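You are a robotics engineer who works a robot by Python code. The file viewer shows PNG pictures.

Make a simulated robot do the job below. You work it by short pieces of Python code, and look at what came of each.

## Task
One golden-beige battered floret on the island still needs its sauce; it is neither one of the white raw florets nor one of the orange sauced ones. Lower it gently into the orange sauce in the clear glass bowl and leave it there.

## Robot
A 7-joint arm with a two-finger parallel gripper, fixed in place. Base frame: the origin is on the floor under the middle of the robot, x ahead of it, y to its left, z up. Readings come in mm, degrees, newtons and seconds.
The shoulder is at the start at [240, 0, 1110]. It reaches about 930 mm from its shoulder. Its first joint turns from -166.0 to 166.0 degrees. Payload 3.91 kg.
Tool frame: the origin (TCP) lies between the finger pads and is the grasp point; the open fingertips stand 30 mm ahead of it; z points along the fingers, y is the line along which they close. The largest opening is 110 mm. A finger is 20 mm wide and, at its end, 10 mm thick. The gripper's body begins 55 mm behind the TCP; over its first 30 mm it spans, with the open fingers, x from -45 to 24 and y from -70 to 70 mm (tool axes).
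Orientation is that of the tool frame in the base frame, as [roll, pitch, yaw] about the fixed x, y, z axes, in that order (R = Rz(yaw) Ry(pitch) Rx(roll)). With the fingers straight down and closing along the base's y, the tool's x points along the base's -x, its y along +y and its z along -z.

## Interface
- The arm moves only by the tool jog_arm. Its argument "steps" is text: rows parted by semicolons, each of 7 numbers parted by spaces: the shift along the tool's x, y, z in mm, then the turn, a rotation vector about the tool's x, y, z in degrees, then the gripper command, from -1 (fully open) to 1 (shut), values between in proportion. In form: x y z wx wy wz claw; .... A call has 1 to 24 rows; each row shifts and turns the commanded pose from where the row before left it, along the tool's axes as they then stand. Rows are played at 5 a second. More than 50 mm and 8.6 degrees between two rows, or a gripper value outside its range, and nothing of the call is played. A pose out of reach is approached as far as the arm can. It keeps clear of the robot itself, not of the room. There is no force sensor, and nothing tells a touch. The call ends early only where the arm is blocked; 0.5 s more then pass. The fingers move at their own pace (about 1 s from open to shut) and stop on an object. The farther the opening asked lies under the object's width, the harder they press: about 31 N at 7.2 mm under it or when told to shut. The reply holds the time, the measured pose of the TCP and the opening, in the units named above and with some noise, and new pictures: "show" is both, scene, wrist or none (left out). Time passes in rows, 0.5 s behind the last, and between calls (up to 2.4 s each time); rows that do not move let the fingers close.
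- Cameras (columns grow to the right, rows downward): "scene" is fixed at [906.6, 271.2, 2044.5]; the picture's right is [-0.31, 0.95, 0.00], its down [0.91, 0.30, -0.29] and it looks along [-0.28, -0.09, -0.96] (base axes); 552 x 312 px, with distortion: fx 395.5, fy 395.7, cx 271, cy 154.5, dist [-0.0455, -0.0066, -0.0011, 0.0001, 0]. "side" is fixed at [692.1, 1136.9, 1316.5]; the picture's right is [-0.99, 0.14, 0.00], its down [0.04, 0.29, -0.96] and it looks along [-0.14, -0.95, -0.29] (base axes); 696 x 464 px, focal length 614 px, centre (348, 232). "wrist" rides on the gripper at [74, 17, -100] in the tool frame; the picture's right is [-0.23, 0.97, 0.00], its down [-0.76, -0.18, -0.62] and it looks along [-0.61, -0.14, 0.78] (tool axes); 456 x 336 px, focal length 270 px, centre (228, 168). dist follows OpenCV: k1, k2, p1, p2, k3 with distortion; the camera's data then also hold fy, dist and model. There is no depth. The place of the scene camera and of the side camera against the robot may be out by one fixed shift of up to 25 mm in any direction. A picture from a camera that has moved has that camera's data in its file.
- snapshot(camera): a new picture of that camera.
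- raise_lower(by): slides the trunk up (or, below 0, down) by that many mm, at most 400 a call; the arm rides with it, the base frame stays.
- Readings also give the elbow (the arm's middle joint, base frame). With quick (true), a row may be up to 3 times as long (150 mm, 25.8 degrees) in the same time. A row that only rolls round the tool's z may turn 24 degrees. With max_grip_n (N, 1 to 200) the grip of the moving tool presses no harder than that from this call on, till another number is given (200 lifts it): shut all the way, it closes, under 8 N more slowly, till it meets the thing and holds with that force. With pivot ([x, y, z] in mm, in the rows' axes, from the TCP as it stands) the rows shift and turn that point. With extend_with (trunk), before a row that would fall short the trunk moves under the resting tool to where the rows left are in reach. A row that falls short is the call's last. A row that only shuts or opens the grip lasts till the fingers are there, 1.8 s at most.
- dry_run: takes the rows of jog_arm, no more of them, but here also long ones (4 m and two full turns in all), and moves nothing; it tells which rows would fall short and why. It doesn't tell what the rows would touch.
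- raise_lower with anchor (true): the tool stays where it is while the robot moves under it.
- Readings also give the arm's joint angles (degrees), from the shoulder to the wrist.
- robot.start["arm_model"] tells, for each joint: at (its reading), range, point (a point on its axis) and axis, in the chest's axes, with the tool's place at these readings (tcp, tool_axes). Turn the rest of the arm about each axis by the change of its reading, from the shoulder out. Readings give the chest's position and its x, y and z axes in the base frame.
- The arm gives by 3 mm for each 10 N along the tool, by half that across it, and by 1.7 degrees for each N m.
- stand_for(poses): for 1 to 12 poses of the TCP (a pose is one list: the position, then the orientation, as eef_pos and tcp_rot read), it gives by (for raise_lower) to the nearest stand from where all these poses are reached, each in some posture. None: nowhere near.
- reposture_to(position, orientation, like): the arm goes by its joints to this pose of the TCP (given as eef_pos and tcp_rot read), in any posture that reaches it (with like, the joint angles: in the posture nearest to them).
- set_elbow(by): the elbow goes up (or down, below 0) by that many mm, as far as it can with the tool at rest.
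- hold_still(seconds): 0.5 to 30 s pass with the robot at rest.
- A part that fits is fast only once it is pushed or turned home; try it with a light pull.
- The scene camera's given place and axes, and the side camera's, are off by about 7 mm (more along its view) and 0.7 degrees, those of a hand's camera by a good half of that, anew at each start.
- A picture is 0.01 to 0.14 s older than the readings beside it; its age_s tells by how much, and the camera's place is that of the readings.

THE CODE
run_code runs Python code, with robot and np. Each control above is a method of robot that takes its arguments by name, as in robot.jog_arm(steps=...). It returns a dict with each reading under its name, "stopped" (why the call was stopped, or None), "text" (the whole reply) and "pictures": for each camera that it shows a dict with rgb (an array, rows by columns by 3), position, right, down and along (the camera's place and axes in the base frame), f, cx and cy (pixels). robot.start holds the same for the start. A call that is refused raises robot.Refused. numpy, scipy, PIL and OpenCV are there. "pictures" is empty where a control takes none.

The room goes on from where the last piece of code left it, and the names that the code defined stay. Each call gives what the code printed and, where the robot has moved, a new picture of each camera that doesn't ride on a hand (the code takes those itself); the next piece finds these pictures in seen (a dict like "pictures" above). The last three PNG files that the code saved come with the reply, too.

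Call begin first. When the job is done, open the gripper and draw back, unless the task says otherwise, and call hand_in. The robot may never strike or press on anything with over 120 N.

Request:
begin()

```text
The code runs in /workdir/runs/start0.
t: 0.0
eef_pos: [478.0, 282.8, 1186.0]
tcp_rot: [-179.9, 0.0, -179.9]
opening: 109.9
joint angles: [11.1, 109.3, -57.4, 111.3, -58.2, 110.7, -68.2]
elbow: [572.0, -36.8, 1248.4]
trunk travel left (down, up): [-625.0, 57.0]
chest position: [140.4, 0.6, 1110.4]
chest axes: [[1.0, 0.0004, 0.0], [-0.0004, 1.0, 0.0], [0.0, 0.0, 1.0]]
at 0 s; pictures: scene, side
```

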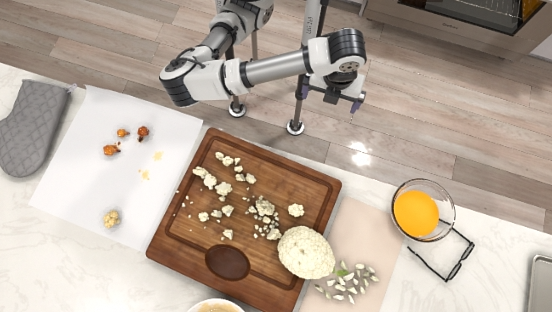

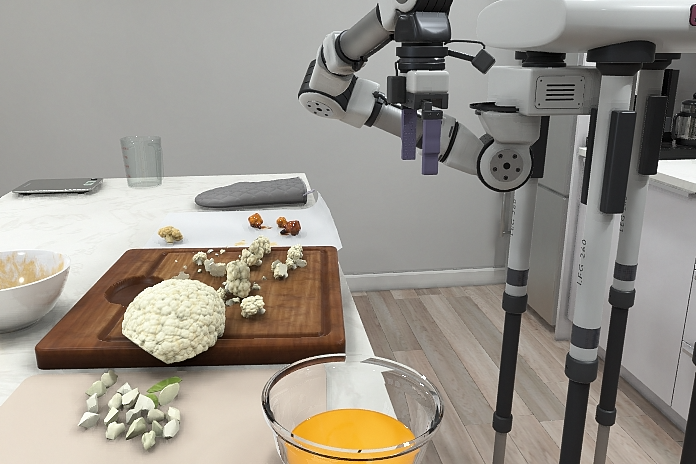

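```python
import numpy as np, cv2
from PIL import Image
s=robot.start
print({k:v for k,v in s.items() if k not in('pictures','text')})
for k,p in s['pictures'].items():
    print(k,{a:b for a,b in p.items() if a!='rgb'})
def save(name,rgb,sc=2,box=None):
    im=Image.fromarray(np.asarray(rgb).astype(np.uint8))
    if box: im=im.crop(box)
    im=im.resize((int(im.width*sc),int(im.height*sc)),Image.BICUBIC); im.save(name)
save('a.png',s['pictures']['scene']['rgb'],3)
save('b.png',s['pictures']['side']['rgb'],2)
r=robot.snapshot(camera='wrist')
print(r['text'])
print({a:b for a,b in r['pictures']['wrist'].items() if a!='rgb'})
save('c.png',r['pictures']['wrist']['rgb'],2)
```

```text
{'stopped': None, 't': 0.0, 'eef_pos': [478.0, 282.8, 1186.0], 'tcp_rot': [-179.9, 0.0, -179.9], 'opening': 109.9, 'joint angles': [11.1, 109.3, -57.4, 111.3, -58.2, 110.7, -68.2], 'elbow': [572.0, -36.8, 1248.4], 'trunk travel left (down, up)': [-625.0, 57.0], 'chest position': [140.4, 0.6, 1110.4], 'chest axes': [[1.0, 0.0004, 0.0], [-0.0004, 1.0, 0.0], [0.0, 0.0, 1.0]], 'arm_model': {'at': [11.09, 109.32, -57.45, 111.29, -58.23, 110.66, -68.21], 'range': [[-164.0, 164.0], [-66.0, 124.0], [-147.0, 147.0], [2.0, 147.0], [-164.0, 164.0], [-115.0, 115.0], [-172.0, 172.0]], 'point': [[100.0, 0.0, 100.0], [100.0, 0.0, 0.0], [200.0, -19.6, 35.7], [432.9, -35.0, 137.0], [423.2, 70.2, 195.0], [338.0, 282.8, 281.5], [338.0, 282.8, 211.5]], 'axis': [[0.0, 0.0, -1.0], [-0.1924, -0.9813, 0.0], [0.9261, -0.1815, 0.3308], [-0.3771, -0.4744, 0.7955], [-0.3479, 0.8685, 0.353], [-0.9283, -0.3718, 0.0001], [-0.0002, 0.0002, -1.0]], 'slides': [False, False, False, False, False, False, False], 'tcp': [338.0, 282.8, 76.5], 'tool_axes': [[-1.0, -0.0007, 0.0002], [-0.0007, 1.0, 0.0002], [-0.0002, 0.0002, -1.0]]}}
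scene {'position': array([ 906.6,  271.2, 2044.5]), 'right': array([-0.3114,  0.9503,  0.    ]), 'down': array([ 0.9091,  0.298 , -0.2911]), 'along': array([-0.2767, -0.0907, -0.9567]), 'f': 395.5, 'cx': 271.0, 'cy': 154.5, 'fy': 395.7, 'dist': array([-0.0455, -0.0066, -0.0011,  0.0001,  0.    ]), 'model': 'radial', 'age_s': 0.018}
wrist {'position': array([ 403.2,  300.5, 1285.6]), 'right': array([2.252e-01, 9.743e-01, 5.000e-04]), 'down': array([ 0.7625, -0.1766,  0.6224]), 'along': array([ 0.6065, -0.1398, -0.7827]), 'f': 269.8, 'cx': 228.0, 'cy': 168.0, 'age_s': 0.018}
side {'position': array([ 692.1, 1136.9, 1316.5]), 'right': array([-0.9895,  0.1442,  0.    ]), 'down': array([ 0.0416,  0.2855, -0.9575]), 'along': array([-0.1381, -0.9475, -0.2885]), 'f': 614.4, 'cx': 348.0, 'cy': 232.0, 'age_s': 0.025}
taken
{'position': array([ 403.2,  300.5, 1285.6]), 'right': array([2.252e-01, 9.743e-01, 5.000e-04]), 'down': array([ 0.7625, -0.1766,  0.6224]), 'along': array([ 0.6065, -0.1398, -0.7827]), 'f': 269.8, 'cx': 228.0, 'cy': 168.0, 'age_s': 0.018}
at 0 s; pictures: a.png, b.png, c.png
```

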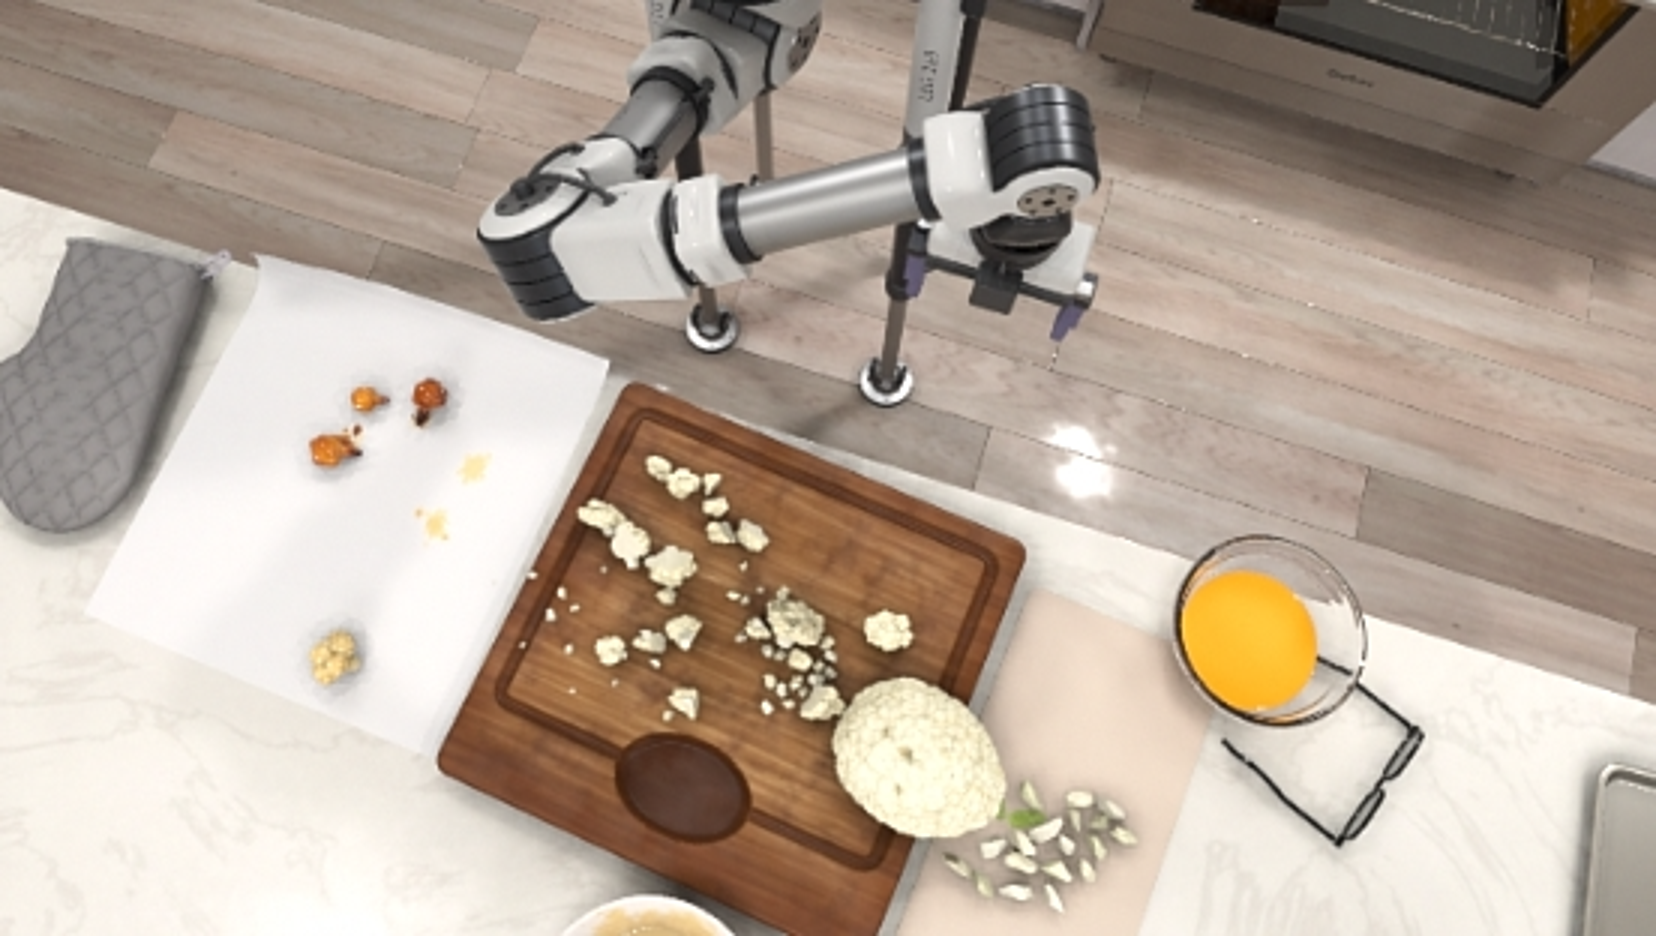

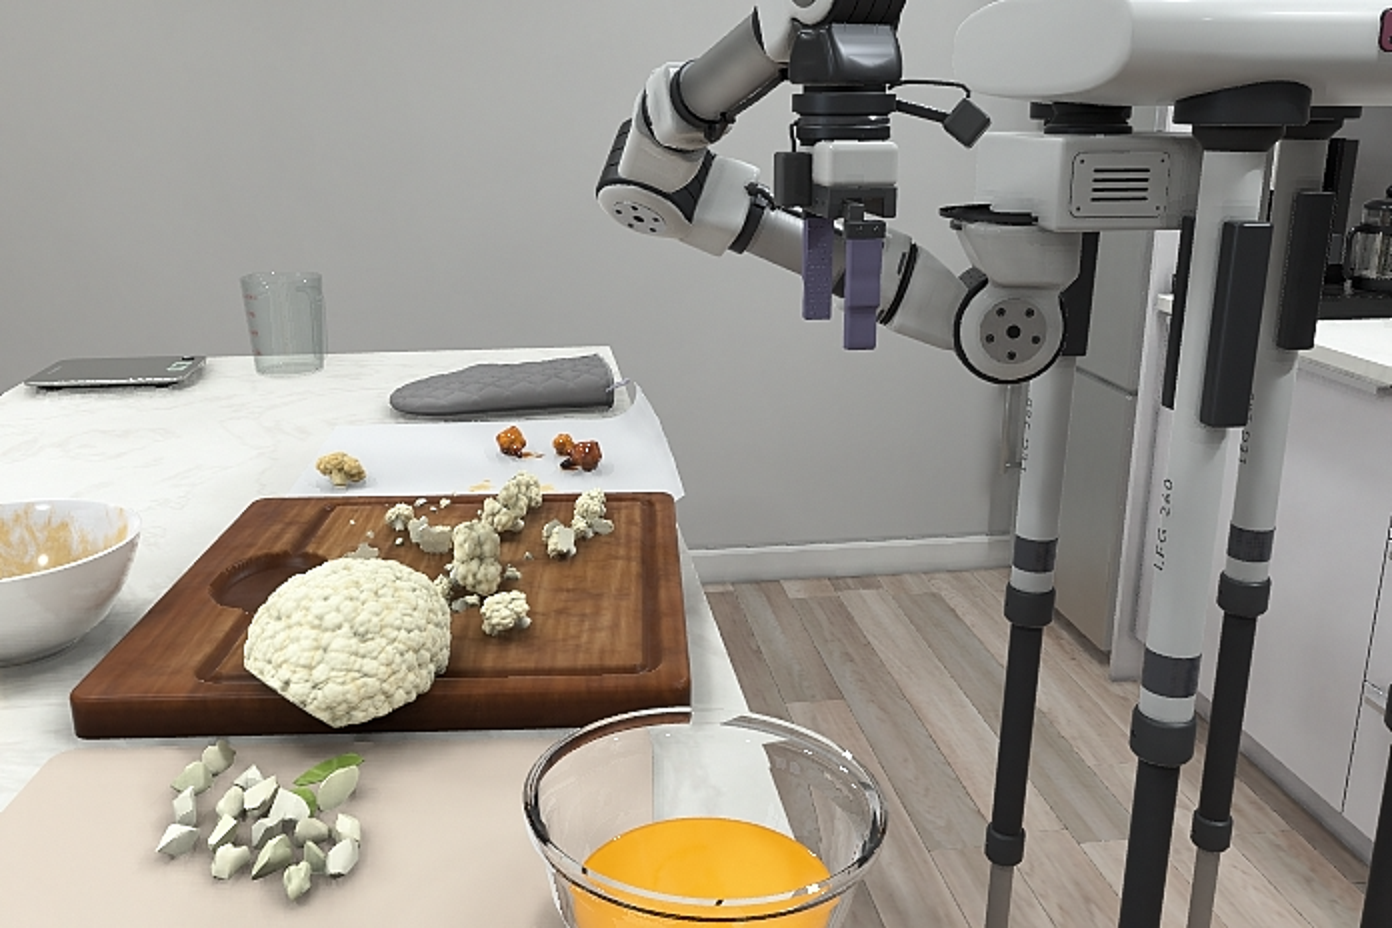

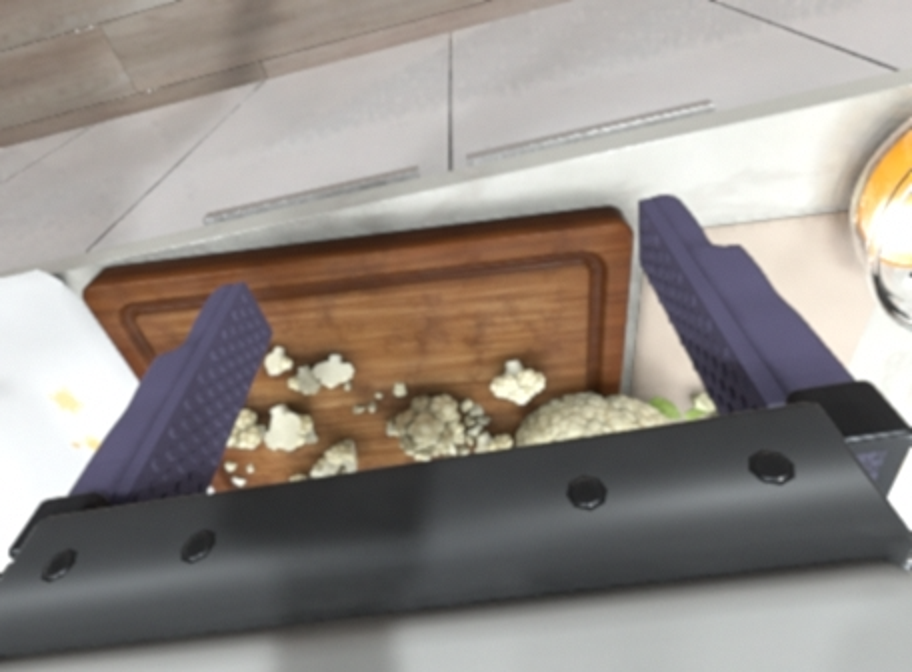

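```python
from scipy.spatial.transform import Rotation as Rot
def ray(p,u,v):
    fy=p.get('fy',p['f'])
    if 'dist' in p:
        K=np.array([[p['f'],0,p['cx']],[0,fy,p['cy']],[0,0,1.]])
        x,y=cv2.undistortPoints(np.array([[[u,v]]],float),K,np.array(p['dist'],float))[0,0]
    else: x,y=(u-p['cx'])/p['f'],(v-p['cy'])/fy
    d=np.array(p['along'])+x*np.array(p['right'])+y*np.array(p['down'])
    return np.array(p['position'],float),d/np.linalg.norm(d)
def tri(*rs):
    A=np.zeros((3,3));b=np.zeros(3)
    for o,d in rs:
        M=np.eye(3)-np.outer(d,d);A+=M;b+=M@o
    X=np.linalg.solve(A,b)
    return X.round(1),[round(float(np.linalg.norm(np.cross(X-o,d))),1) for o,d in rs]
def onz(p,u,v,z):
    o,d=ray(p,u,v);return (o+d*(z-o[2])/d[2]).round(1)
def proj(p,X):
    X=np.array(X,float)-p['position'];z=X@p['along'];x=X@p['right']/z;y=X@p['down']/z
    if 'dist' in p:
        k1,k2,p1,p2,k3=p['dist'];r2=x*x+y*y;g=1+k1*r2+k2*r2*r2
        x,y=x*g+2*p1*x*y+p2*(r2+2*x*x),y*g+p1*(r2+2*y*y)+2*p2*x*y
    return np.array([p['cx']+p['f']*x,p['cy']+p.get('fy',p['f'])*y]).round(1)
SC=s['pictures']['scene'];SD=s['pictures']['side'];W0=r['pictures']['wrist']
for n,a,b in [('floret',(111.3,219),(170.5,234.5)),('or1',(110,150),(255.5,220.5)),('or3',(143,131.5),(293.5,227.5)),('stain',(145,174.5),(241,243)),('raw',(296,210),(252.5,306)),
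  ('sauce',(416,213.5),(353,442)),('boardcorner',(340.5,182),(345,342)),('bc2',(147,254),(128,249))]:
    print(n,tri(ray(SC,*a),ray(SD,*b)))
print('raw',tri(ray(SC,296,210),ray(SD,252.5,306),ray(W0,259,192)))
print('raw',tri(ray(SD,252.5,306),ray(W0,259,192)))
print('raw',tri(ray(SC,296,210),ray(W0,259,192)))
for dy in(-60,60):
    print(proj(SD,[478,282.8+dy,1156]),proj(SC,[478,282.8+dy,1156]),proj(W0,[478,282.8+dy,1156]))
save('a.png',SC['rgb'],10,(85,195,140,245))
save('b.png',SD['rgb'],10,(140,210,200,255))
```

```text
floret (array([ 900.4, -211.7,  916.6]), [6.3, 6.3])
or1 (array([ 712.5, -302.8,  915.6]), [5.6, 5.6])
or3 (array([ 625.9, -231. ,  914.9]), [6.0, 6.0])
stain (array([ 746.1, -177.2,  900.1]), [6.6, 6.6])
raw (array([715.9, 283.2, 947. ]), [5.0, 5.0])
sauce (array([616.6, 610.6, 933. ]), [6.5, 6.5])
boardcorner (array([593. , 382.6, 928. ]), [6.9, 6.9])
bc2 (array([960. , -69.9, 932.7]), [3.2, 3.2])
raw (array([718.1, 282.7, 951.3]), [3.7, 7.8, 5.4])
raw (array([715.3, 282.6, 952.7]), [6.3, 6.3])
raw (array([722.2, 282.1, 954.4]), [1.5, 1.5])
[400.2 156.2] [306.5  95.4] [127.2 151. ]
[420.2 171.2] [353.6 109.5] [339.1 108.4]
at 0 s; pictures: a.png, b.png
```

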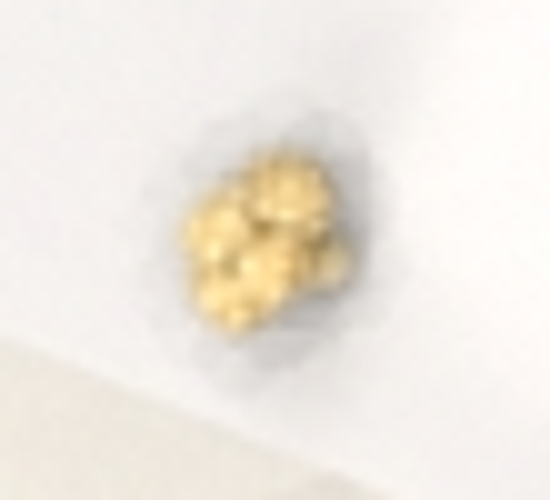

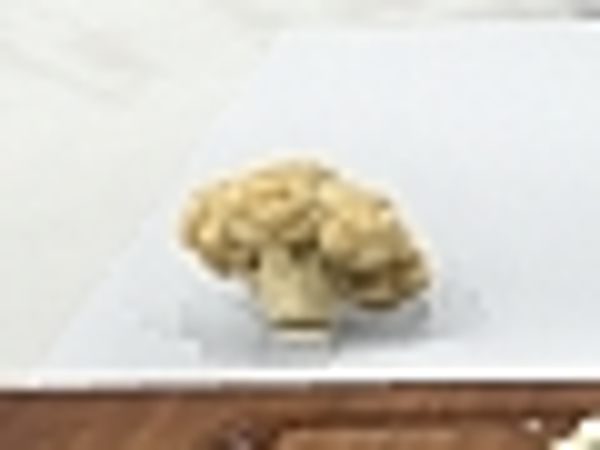

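```python
last=s
def Rof(rpy): return Rot.from_euler('xyz',rpy,degrees=True)
def pose(r=None):
    r=r or last
    return np.array(r['eef_pos'],float),Rof(r['tcp_rot'])
def rows(p0,R0,p1,R1,g,step=30,ang=6,n=None):
    rv=(R0.inv()*R1).as_rotvec()
    if n is None: n=int(max(1,np.ceil(np.linalg.norm(p1-p0)/step),np.ceil(np.degrees(np.linalg.norm(rv))/ang)))
    out=[];R=R0
    for i in range(n):
        d=R.inv().apply((p1-p0)/n)
        out.append(list(d)+list(np.degrees(rv/n))+[g]);R=R*Rot.from_rotvec(rv/n)
    return out
def txt(rs): return '; '.join(' '.join('%.3f'%x for x in r) for r in rs)
def brief(r): print({k:r.get(k) for k in('stopped','t','eef_pos','tcp_rot','opening','joint angles','elbow','chest position')})
def go(p1,R1=None,g=-1,step=30,ang=6,show=None,**kw):
    global last
    p0,R0=pose();R1=R1 or R0
    rs=rows(p0,R0,np.array(p1,float),R1,g,step,ang)
    for i in range(0,len(rs),24):
        a=dict(kw)
        if show and i+24>=len(rs): a['show']=show
        last=robot.jog_arm(steps=txt(rs[i:i+24]),**a)
        if last['stopped']: print(last['text']);break
    brief(last);return last
def dry(*ps):
    p0,R0=pose();rs=[]
    for p1,R1 in ps:
        p1=np.array(p1,float);rs+=rows(p0,R0,p1,R1,-1,n=max(1,min(8,24//len(ps))));p0,R0=p1,R1
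    print(robot.dry_run(steps=txt(rs))['text'])
def ori(yaw=0,lean=0,ldir=0):
    # tool down, turned by yaw about z; then fingers leaned toward azimuth ldir
    R=Rot.from_euler('z',yaw,degrees=True)*Rof([180,0,180])
    ax=np.array([np.sin(np.radians(ldir)),-np.cos(np.radians(ldir)),0])
    return Rot.from_rotvec(ax*np.radians(lean))*R
print(ori(0,10,0).apply([0,0,1]))
dry(([616,610,1100],ori()),([616,610,940],ori()))
dry(([600,590,1100],ori(45,10,58)),([616,610,940],ori(45,10,58)))
dry(([900,-212,1080],ori()),([900,-212,920],ori()))
for P in ([616,610,940],[900,-212,920]):
    print(robot.stand_for(poses=[P+[180,0,180]])['text'])
```

```text
[ 1.73648178e-01  1.22464680e-16 -9.84807753e-01]
would fall short: row 8 (row 8: the arm is stretched; short by 23.0 mm and 0.0 degrees; another posture of the arm reaches the last pose; with extend_with the robot looks for a place from which the rows are in reach)
every row is in reach
would fall short: row 8, 9, 10, 11, 12, 13, 14, 15, 16 (row 8: joint 7 at its end (1 is at the shoulder); short by 31.0 mm and 0.0 degrees; another posture of the arm reaches the last pose; with extend_with the robot looks for a place from which the rows are in reach)
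by: None
by: None
at 0 s; pictures: scene, side
```

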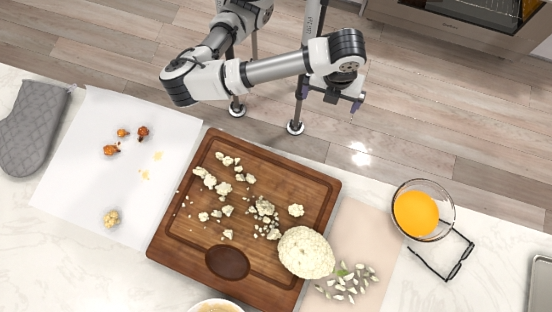

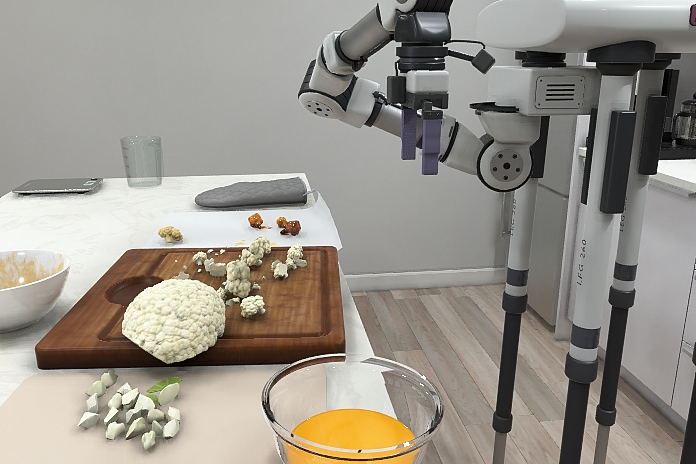

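```python
print(robot.stand_for(poses=[[616,610,940,180,0,180]]))
dry(([520,560,1160],ori(30,0,0)))
dry(([520,560,1160],ori(30,0,0)),([560,570,1110],ori(30,0,0)))
r=go([520,560,1160],ori(30,0,0),show='both')
W1=r['pictures']['wrist'];save('c.png',W1['rgb'],2)
```

```text
{'stopped': None, 'text': 'by: None', 'by': None, 'pictures': {}}
every row is in reach
every row is in reach
{'stopped': None, 't': 2.5, 'eef_pos': [519.0, 560.4, 1160.4], 'tcp_rot': [179.9, -0.2, -150.1], 'opening': 109.9, 'joint angles': [-35.2, 110.5, -81.5, 52.9, -77.8, 108.8, -118.3], 'elbow': [495.6, 225.6, 1240.6], 'chest position': [140.8, -0.8, 1111.0]}
at 2 s; pictures: scene, side, c.png
```

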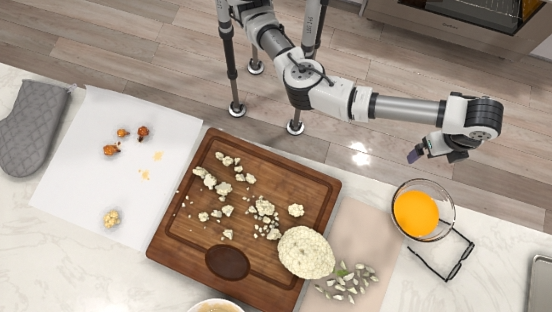

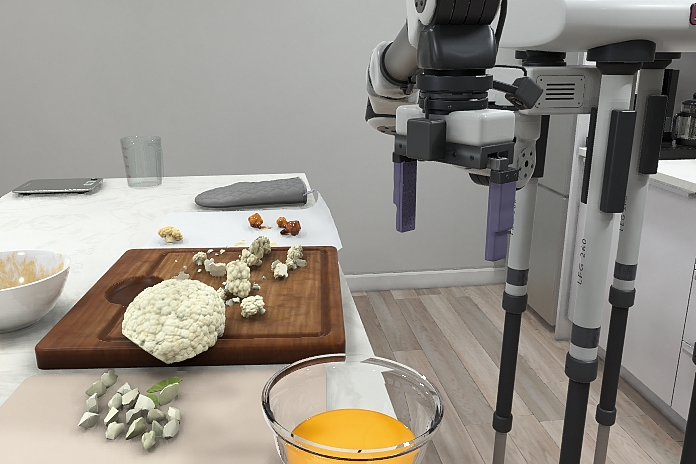

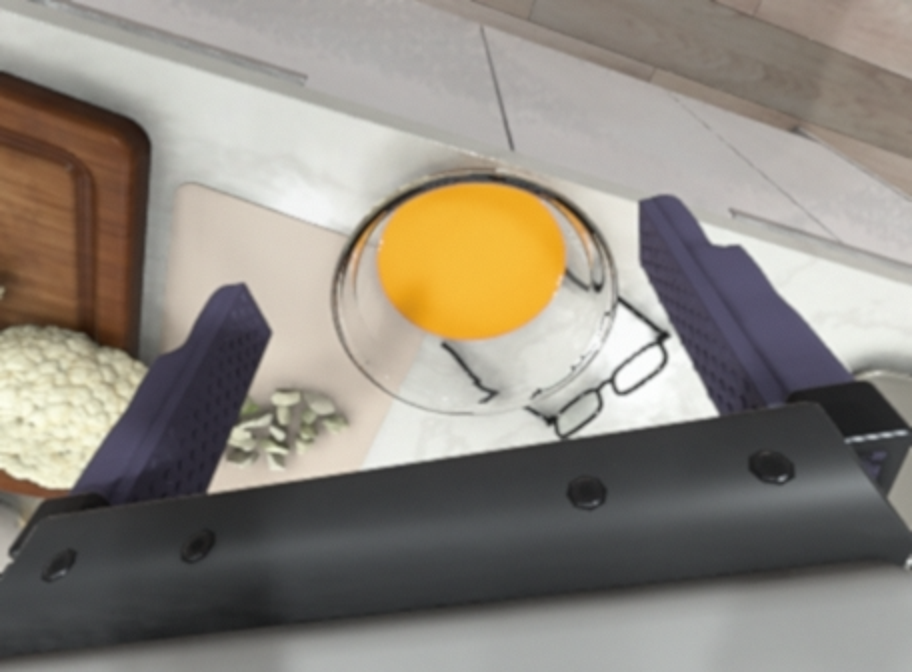

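```python
r=go([575,570,1090],ori(30,0,0),show='both')
W2=r['pictures']['wrist'];save('a.png',W2['rgb'],2)
dry(([590,520,1090],ori(65,0,0)))
r=go([590,520,1090],ori(65,0,0),show='both')
W3=r['pictures']['wrist'];save('b.png',W3['rgb'],2)
```

```text
{'stopped': None, 't': 3.8, 'eef_pos': [574.6, 569.7, 1089.2], 'tcp_rot': [179.8, -0.1, -150.1], 'opening': 109.9, 'joint angles': [-34.6, 104.8, -85.1, 48.0, -81.9, 103.3, -125.7], 'elbow': [506.4, 228.1, 1207.5], 'chest position': [140.7, -0.7, 1111.0]}
every row is in reach
{'stopped': None, 't': 5.5, 'eef_pos': [591.2, 520.3, 1090.7], 'tcp_rot': [-179.7, 0.2, -114.5], 'opening': 109.9, 'joint angles': [-24.0, 104.4, -81.9, 61.8, -81.2, 103.7, -157.5], 'elbow': [544.5, 175.3, 1203.5], 'chest position': [140.8, -0.7, 1111.0]}
at 5 s; pictures: scene, side, a.png, b.png
```

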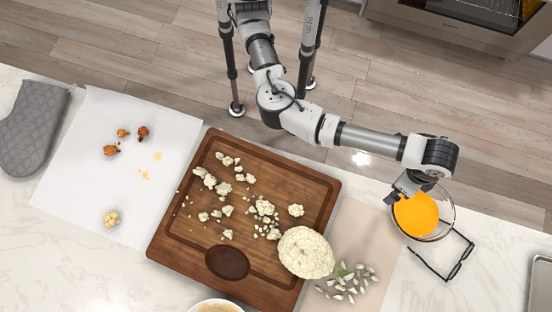

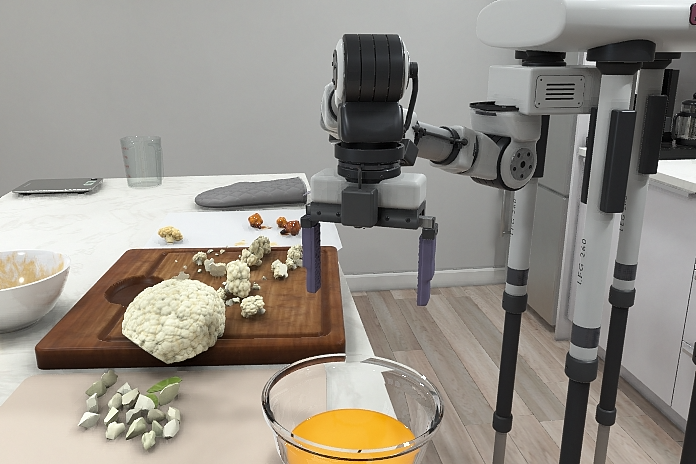

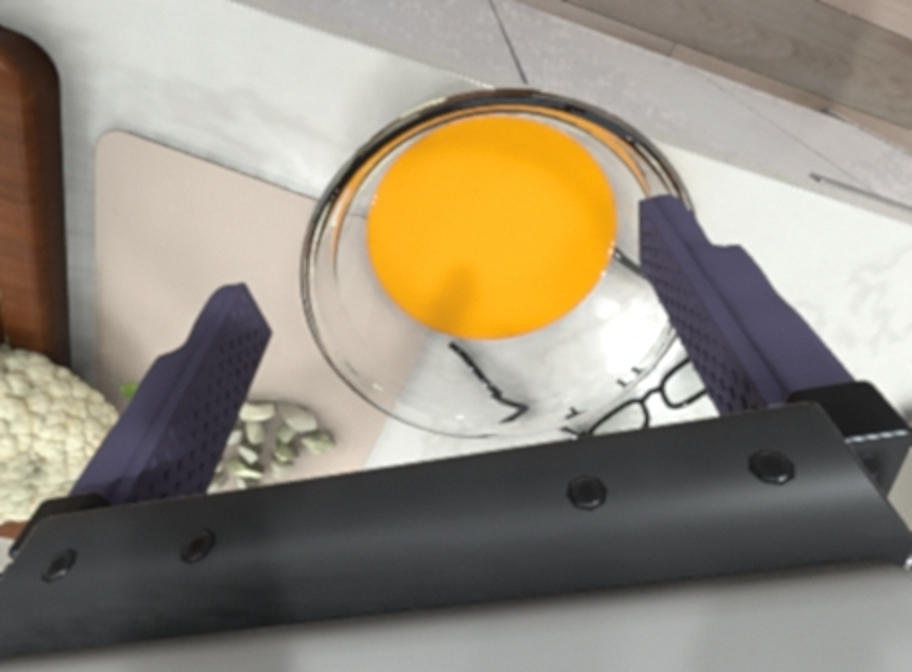

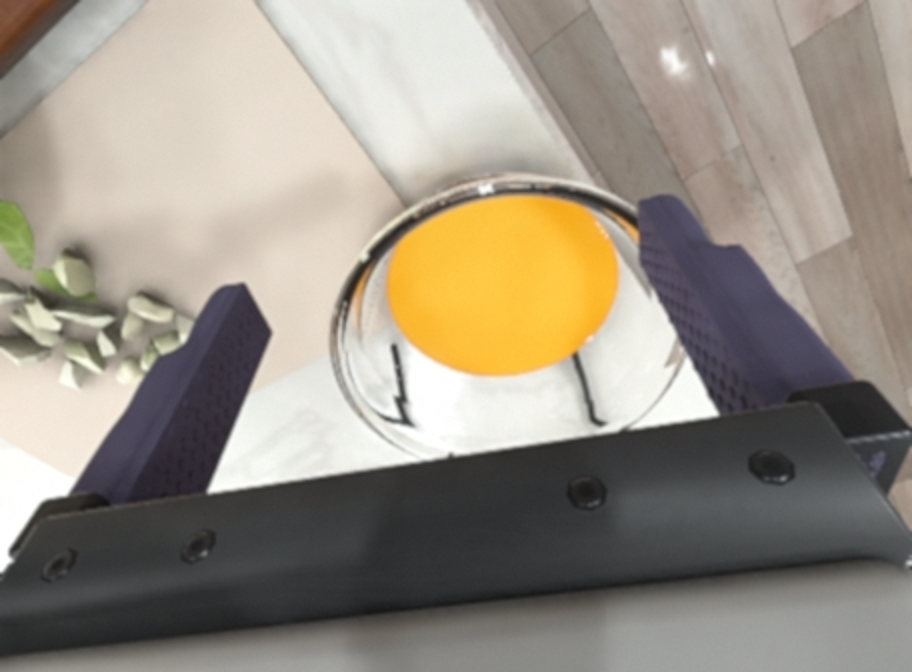

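```python
from scipy.optimize import least_squares
def fitc(obs,x0):
    def f(x):
        o=[]
        for p,pts in obs:
            for u,v in pts:
                oo,d=ray(p,u,v);X=oo+d*(x[2]-oo[2])/d[2];o.append(np.hypot(X[0]-x[0],X[1]-x[1])-x[3])
        return np.array(o)
    q=least_squares(f,x0,loss='soft_l1');return q.x.round(1),np.abs(f(q.x)).mean().round(2)
def h(l,k=2): return [((u+.5)/k-.5,(v+.5)/k-.5) for u,v in l]
sa=[(W1,h([(378,260),(566,250),(475,339),(420,322),(535,313),(400,208),(545,203)])),
    (W2,h([(368,230),(617,215),(490,339),(420,320),(570,310),(400,155),(500,115),(590,155)])),
    (W3,h([(387,280),(618,265),(500,375),(430,353),(580,345),(415,222),(595,214)]))]
print('sauce',fitc(sa,[616,610,933,64]))
rim=[(W1,h([(332,295),(618,285),(475,415),(380,385),(565,385),(380,200),(475,168),(570,196)])),
    (W2,h([(301,275),(480,437),(370,402),(600,407),(500,87),(370,140),(640,130)])),
    (W3,h([(331,335),(400,447),(660,400),(510,173),(400,210),(620,200)]))]
print('rim',fitc(rim,[616,610,990,87]))
print('rim fixed',fitc([(SC,h([(1172,620),(1367,635),(1265,534),(1275,727)],3)),(SD,h([(523,810),(888,812),(700,708),(710,925)]))],[616,610,990,87]))
print('mat corner',tri(ray(W1,92,93),ray(W2,53,68),ray(SC,345,198)),tri(ray(W1,92,93),ray(W2,53,68)))
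print('glasses hinge',tri(ray(W1,281,218),ray(SC,446.5,280.5)))
print('leaf',tri(ray(W3,36,135),ray(SC,359.7,266.3)),tri(ray(W3,36,135),ray(W2,129,204),ray(W1,143,198)))
```

```text
sauce (array([626.8, 606.4, 942. ,  63.1]), np.float64(0.83))
rim (array([627.3, 606.6, 995. ,  87. ]), np.float64(1.5))
rim fixed (array([614. , 611.3, 982.4,  91. ]), np.float64(3.29))
mat corner (array([638.6, 408.6, 915.7]), [0.6, 0.6, 0.1]) (array([643.2, 404.7, 907. ]), [0.0, 0.0])
glasses hinge (array([776. , 734.6, 934.1]), [4.6, 4.6])
leaf (array([809.9, 473.4, 943.9]), [18.7, 18.7]) (array([1075.9,  453.8,  682.2]), [3.5, 5.8, 8.8])
at 5 s; pictures: none, as the robot has not moved
```

```python
dry(([680,300,1140],ori(0)),([850,-130,1100],ori(-80)),([905,-212,940],ori(-80)))
r=go([680,300,1140],ori(0),step=40,ang=8)
r=go([860,-130,1090],ori(-80),step=40,ang=8,show='both')
F1=r['pictures']['wrist'];save('a.png',F1['rgb'],2)
```

```text
every row is in reach
{'stopped': None, 't': 7.8, 'eef_pos': [680.0, 297.9, 1139.0], 'tcp_rot': [-179.8, 0.2, 179.5], 'opening': 109.9, 'joint angles': [11.1, 109.2, -75.5, 84.6, -71.7, 105.6, -101.0], 'elbow': [577.2, -34.5, 1239.1], 'chest position': [140.8, -0.5, 1111.0]}
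{'stopped': None, 't': 10.6, 'eef_pos': [862.2, -129.4, 1091.1], 'tcp_rot': [180.0, -0.1, 100.1], 'opening': 109.9, 'joint angles': [42.4, 104.9, -83.5, 59.1, -80.1, 103.1, -81.3], 'elbow': [520.3, -207.3, 1209.0], 'chest position': [140.6, -0.7, 1111.0]}
at 11 s; pictures: scene, side, a.png
```

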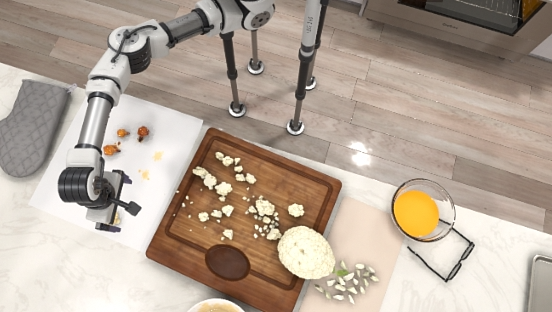

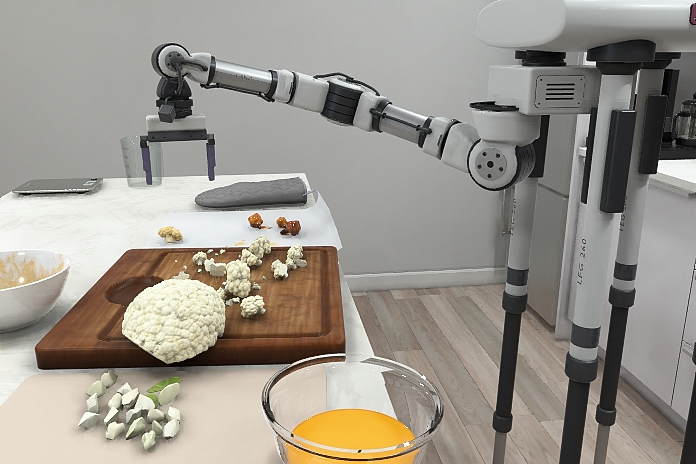

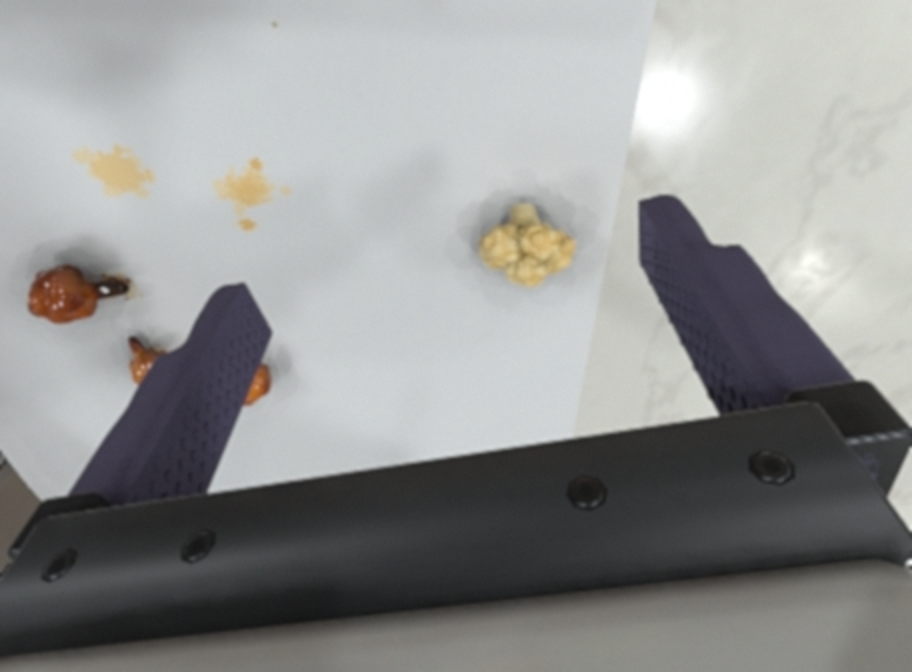

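```python
print(onz(F1,263.5,125,928),tri(ray(F1,263.5,125),ray(SC,110,219)))
print('stain',tri(ray(F1,123,94),ray(SC,145,174.5)))
r=go([900,-150,1010],ori(-85),show='both')
F2=r['pictures']['wrist'];save('a.png',F2['rgb'],2)
r=go([905,-212,1010],ori(-85),show='both')
F3=r['pictures']['wrist'];save('b.png',F3['rgb'],2)
```

```text
[ 895.9 -202.5  928. ] (array([ 906.2, -242.4,  854.6]), [2.4, 2.4])
stain (array([ 758.5, -156.1,  943.2]), [3.0, 3.0])
{'stopped': None, 't': 11.8, 'eef_pos': [900.0, -146.7, 1009.2], 'tcp_rot': [-179.7, 0.2, 95.3], 'opening': 109.9, 'joint angles': [37.1, 98.7, -88.4, 48.6, -84.6, 97.2, -83.4], 'elbow': [545.3, -185.1, 1163.4], 'chest position': [140.7, -0.7, 1111.0]}
{'stopped': None, 't': 12.8, 'eef_pos': [903.5, -213.5, 1007.8], 'tcp_rot': [179.8, -0.5, 95.1], 'opening': 109.9, 'joint angles': [36.8, 98.5, -89.0, 37.4, -85.2, 97.2, -94.1], 'elbow': [548.0, -182.2, 1166.2], 'chest position': [140.9, -0.5, 1110.9]}
at 13 s; pictures: scene, side, a.png, b.png
```

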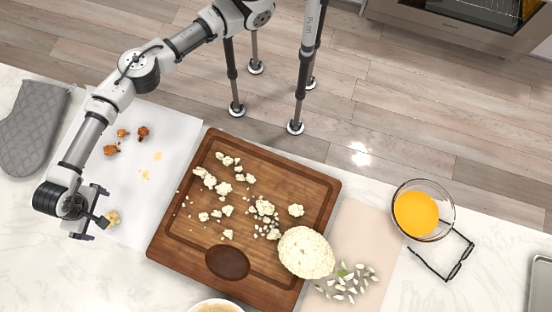

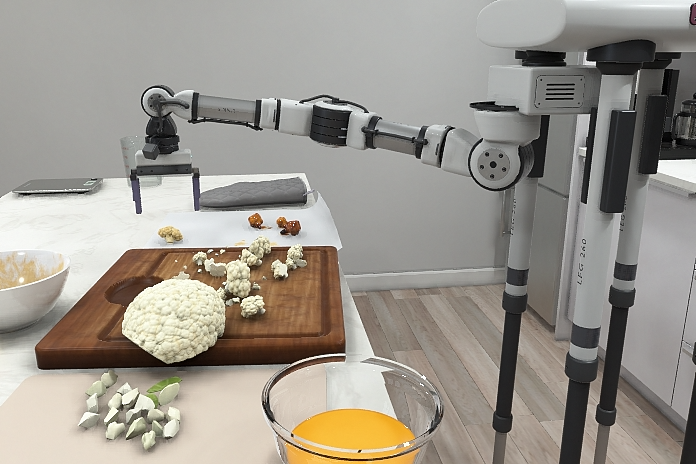

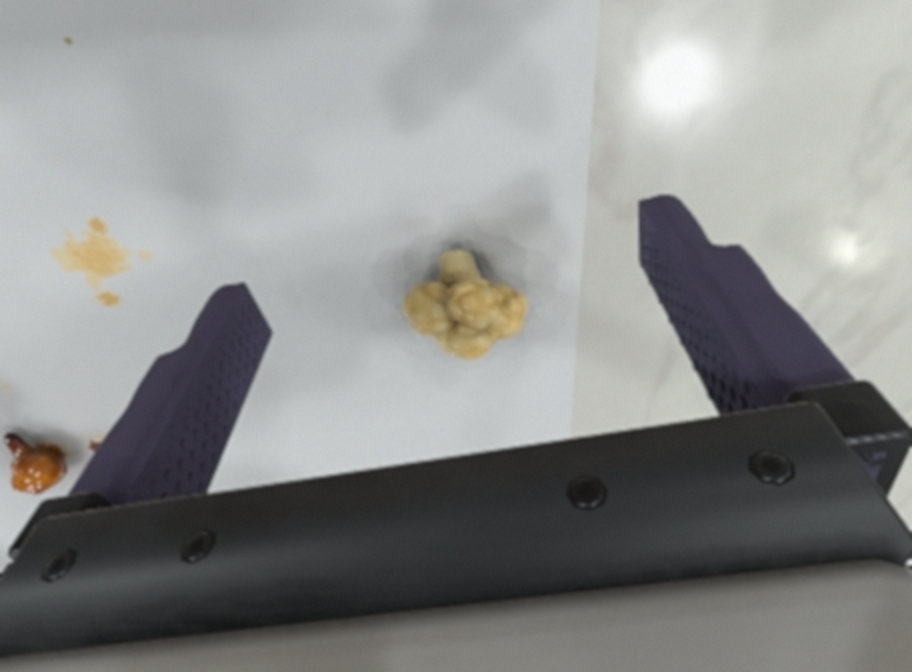

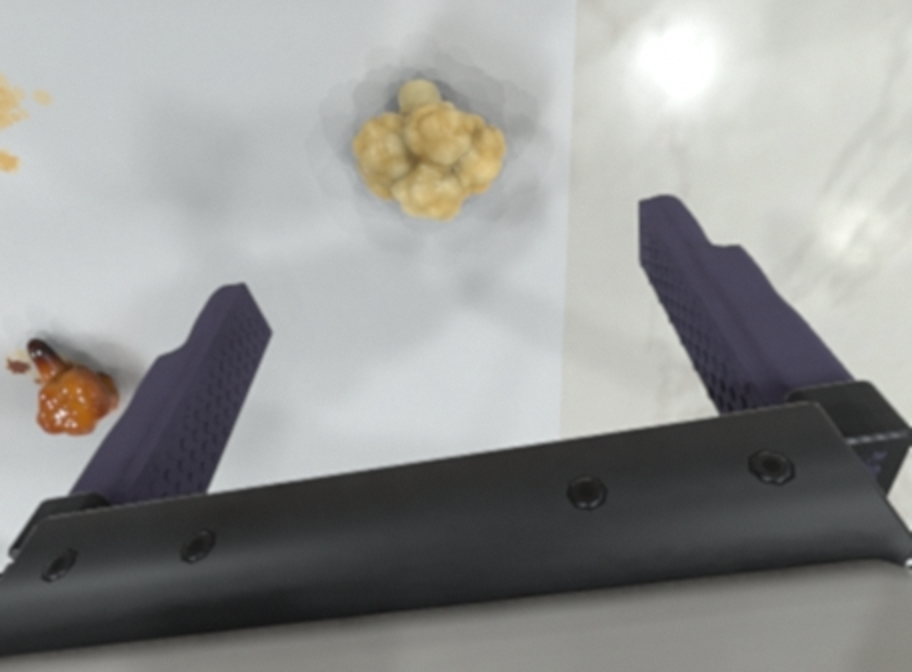

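```python
def T(a,b,c):
    return tri(*[ray(p,*h([q])[0]) for p,q in zip((F1,F2,F3),(a,b,c)) if q])
print('stain dot',T((247,224),(108,298),(6,160)))
print('stain dot2',T((286,190),(145,256),(42,97)))
print('speck',T((274,24),(68,41),None))
print('left ext',T((479,250),(405,305),(353,150)))
print('right ext',T((577,247),(528,307),(505,150)))
print('left lobe',T((499,247),(428,307),(382,151)))
print('top lobe',T((541,240),(472,302),(437,130)))
print('far lobe',T((528,272),(467,340),(432,192)))
print('stem',T((523,211),(456,260),(418,94)))
# visual hull
def mask(p):
    im=p['rgb'].astype(int);return (im[...,0]-im[...,2]>28)
g=np.mgrid[860:950:1.,-250:-160:1.,905:960:1.].reshape(3,-1).T
ok=np.ones(len(g),bool)
for p in (F1,F2,F3):
    X=g-p['position'];z=X@p['along'];u=p['cx']+p['f']*(X@p['right'])/z;v=p['cy']+p['f']*(X@p['down'])/z
    m=mask(p);ok&=m[np.clip(np.round(v).astype(int),0,335),np.clip(np.round(u).astype(int),0,455)]
H=g[ok];print(H.min(0),H.max(0),H.mean(0))
for z in range(905,960,5):
    q=H[H[:,2]==z]
    if len(q):print(z,q.min(0),q.max(0),q.mean(0).round(1))
save('a.png',F3['rgb'],8,(160,25,270,125))
save('b.png',F2['rgb'],8,(180,105,290,205))
```

```text
stain dot (array([ 739.8, -185.9,  912.7]), [0.2, 0.5, 0.4])
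stain dot2 (array([ 767. , -167.4,  913.5]), [0.6, 0.8, 0.5])
speck (array([780.2, -90.1, 910.5]), [0.4, 0.4])
left ext (array([ 870.6, -196.9,  929.3]), [3.0, 2.0, 1.7])
right ext (array([ 921.2, -200.2,  932.9]), [1.2, 0.4, 1.1])
left lobe (array([ 880.7, -196.9,  931. ]), [1.0, 1.1, 0.7])
top lobe (array([ 900.5, -188.3,  943.1]), [0.4, 0.2, 0.3])
far lobe (array([ 895.4, -209.6,  938.6]), [0.1, 0.5, 0.4])
stem (array([ 894.3, -183.6,  918.5]), [0.4, 0.6, 0.3])
[ 869. -236.  905.] [ 921. -171.  959.] [ 895.45962302 -201.66159297  929.05104875]
905 [ 869. -236.  905.] [ 920. -187.  905.] [ 893.6 -213.5  905. ]
910 [ 869. -233.  910.] [ 921. -185.  910.] [ 893.9 -210.8  910. ]
915 [ 869. -231.  915.] [ 921. -182.  915.] [ 894.1 -208.2  915. ]
920 [ 869. -229.  920.] [ 921. -179.  920.] [ 894.5 -205.8  920. ]
925 [ 871. -226.  925.] [ 921. -178.  925.] [ 895.  -203.5  925. ]
930 [ 872. -224.  930.] [ 920. -177.  930.] [ 895.6 -201.2  930. ]
935 [ 873. -221.  935.] [ 920. -176.  935.] [ 896.2 -199.1  935. ]
940 [ 874. -218.  940.] [ 919. -175.  940.] [ 896.6 -196.8  940. ]
945 [ 875. -214.  945.] [ 918. -174.  945.] [ 896.9 -194.1  945. ]
950 [ 877. -210.  950.] [ 917. -173.  950.] [ 897.2 -191.5  950. ]
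955 [ 878. -206.  955.] [ 916. -172.  955.] [ 897.6 -188.8  955. ]
at 13 s; pictures: a.png, b.png
```

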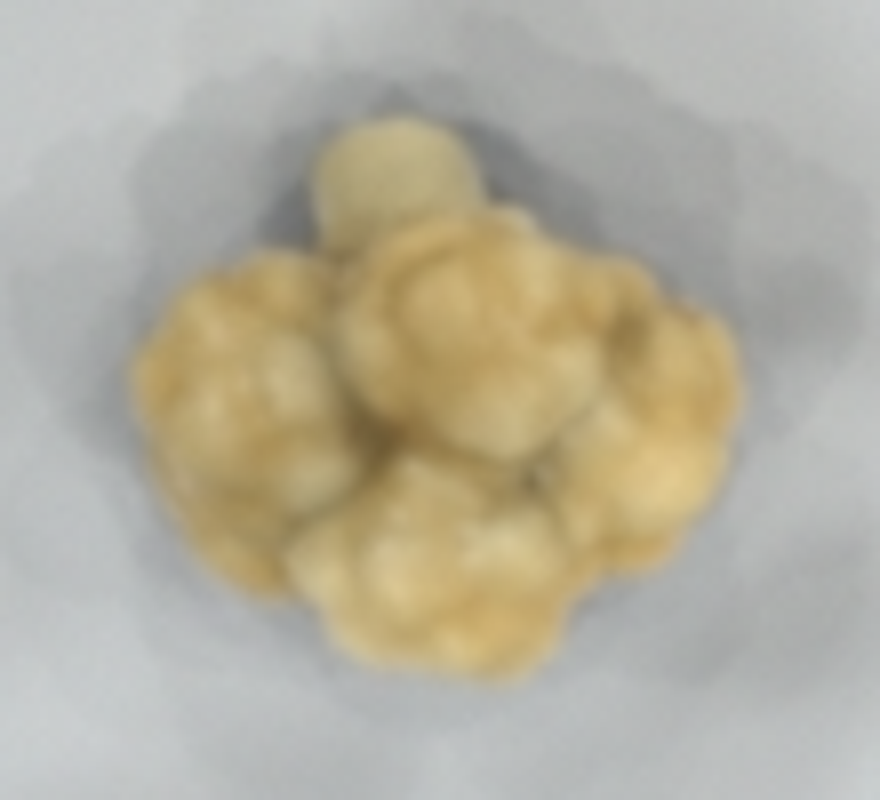

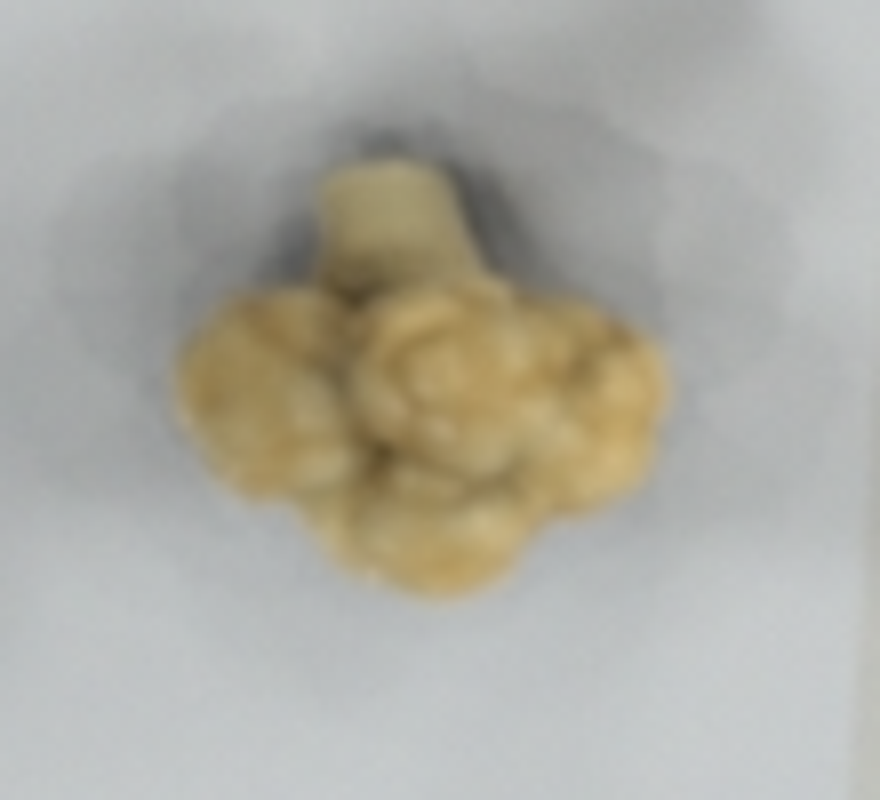

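```python
p0,R0=pose()
for t in ([10,-55,30],[-10,-55,30],[10,55,30],[-10,55,30]):
    print(t,proj(F3,p0+R0.apply(t))*2)
r=go([896,-199,980],ori(-90),step=15,g=-0.7)
r=robot.hold_still(seconds=0.5);last=r;brief(r)
F4=robot.snapshot(camera='wrist')['pictures']['wrist'];save('a.png',F4['rgb'],2)
save('b.png',robot.snapshot(camera='side')['pictures']['side']['rgb'],6,(110,150,240,260))
```

```text
[10, -55, 30] [260.6 266.2]
[-10, -55, 30] [290.2 321.6]
[10, 55, 30] [663.4 180.2]
[-10, 55, 30] [663.  248.4]
{'stopped': None, 't': 13.7, 'eef_pos': [895.6, -198.4, 980.4], 'tcp_rot': [-179.8, 0.2, 89.7], 'opening': 93.8, 'joint angles': [40.1, 96.6, -89.7, 46.3, -85.7, 95.0, -83.3], 'elbow': [537.7, -203.1, 1154.1], 'chest position': [141.0, -0.6, 1110.9]}
{'stopped': None, 't': 14.2, 'eef_pos': [895.5, -198.6, 980.9], 'tcp_rot': [-179.8, 0.2, 89.7], 'opening': 93.8, 'joint angles': [40.1, 96.6, -89.6, 46.2, -85.6, 95.1, -83.4], 'elbow': [535.4, -204.4, 1156.5], 'chest position': [140.8, -0.7, 1111.0]}
at 14 s; pictures: scene, side, a.png, b.png
```

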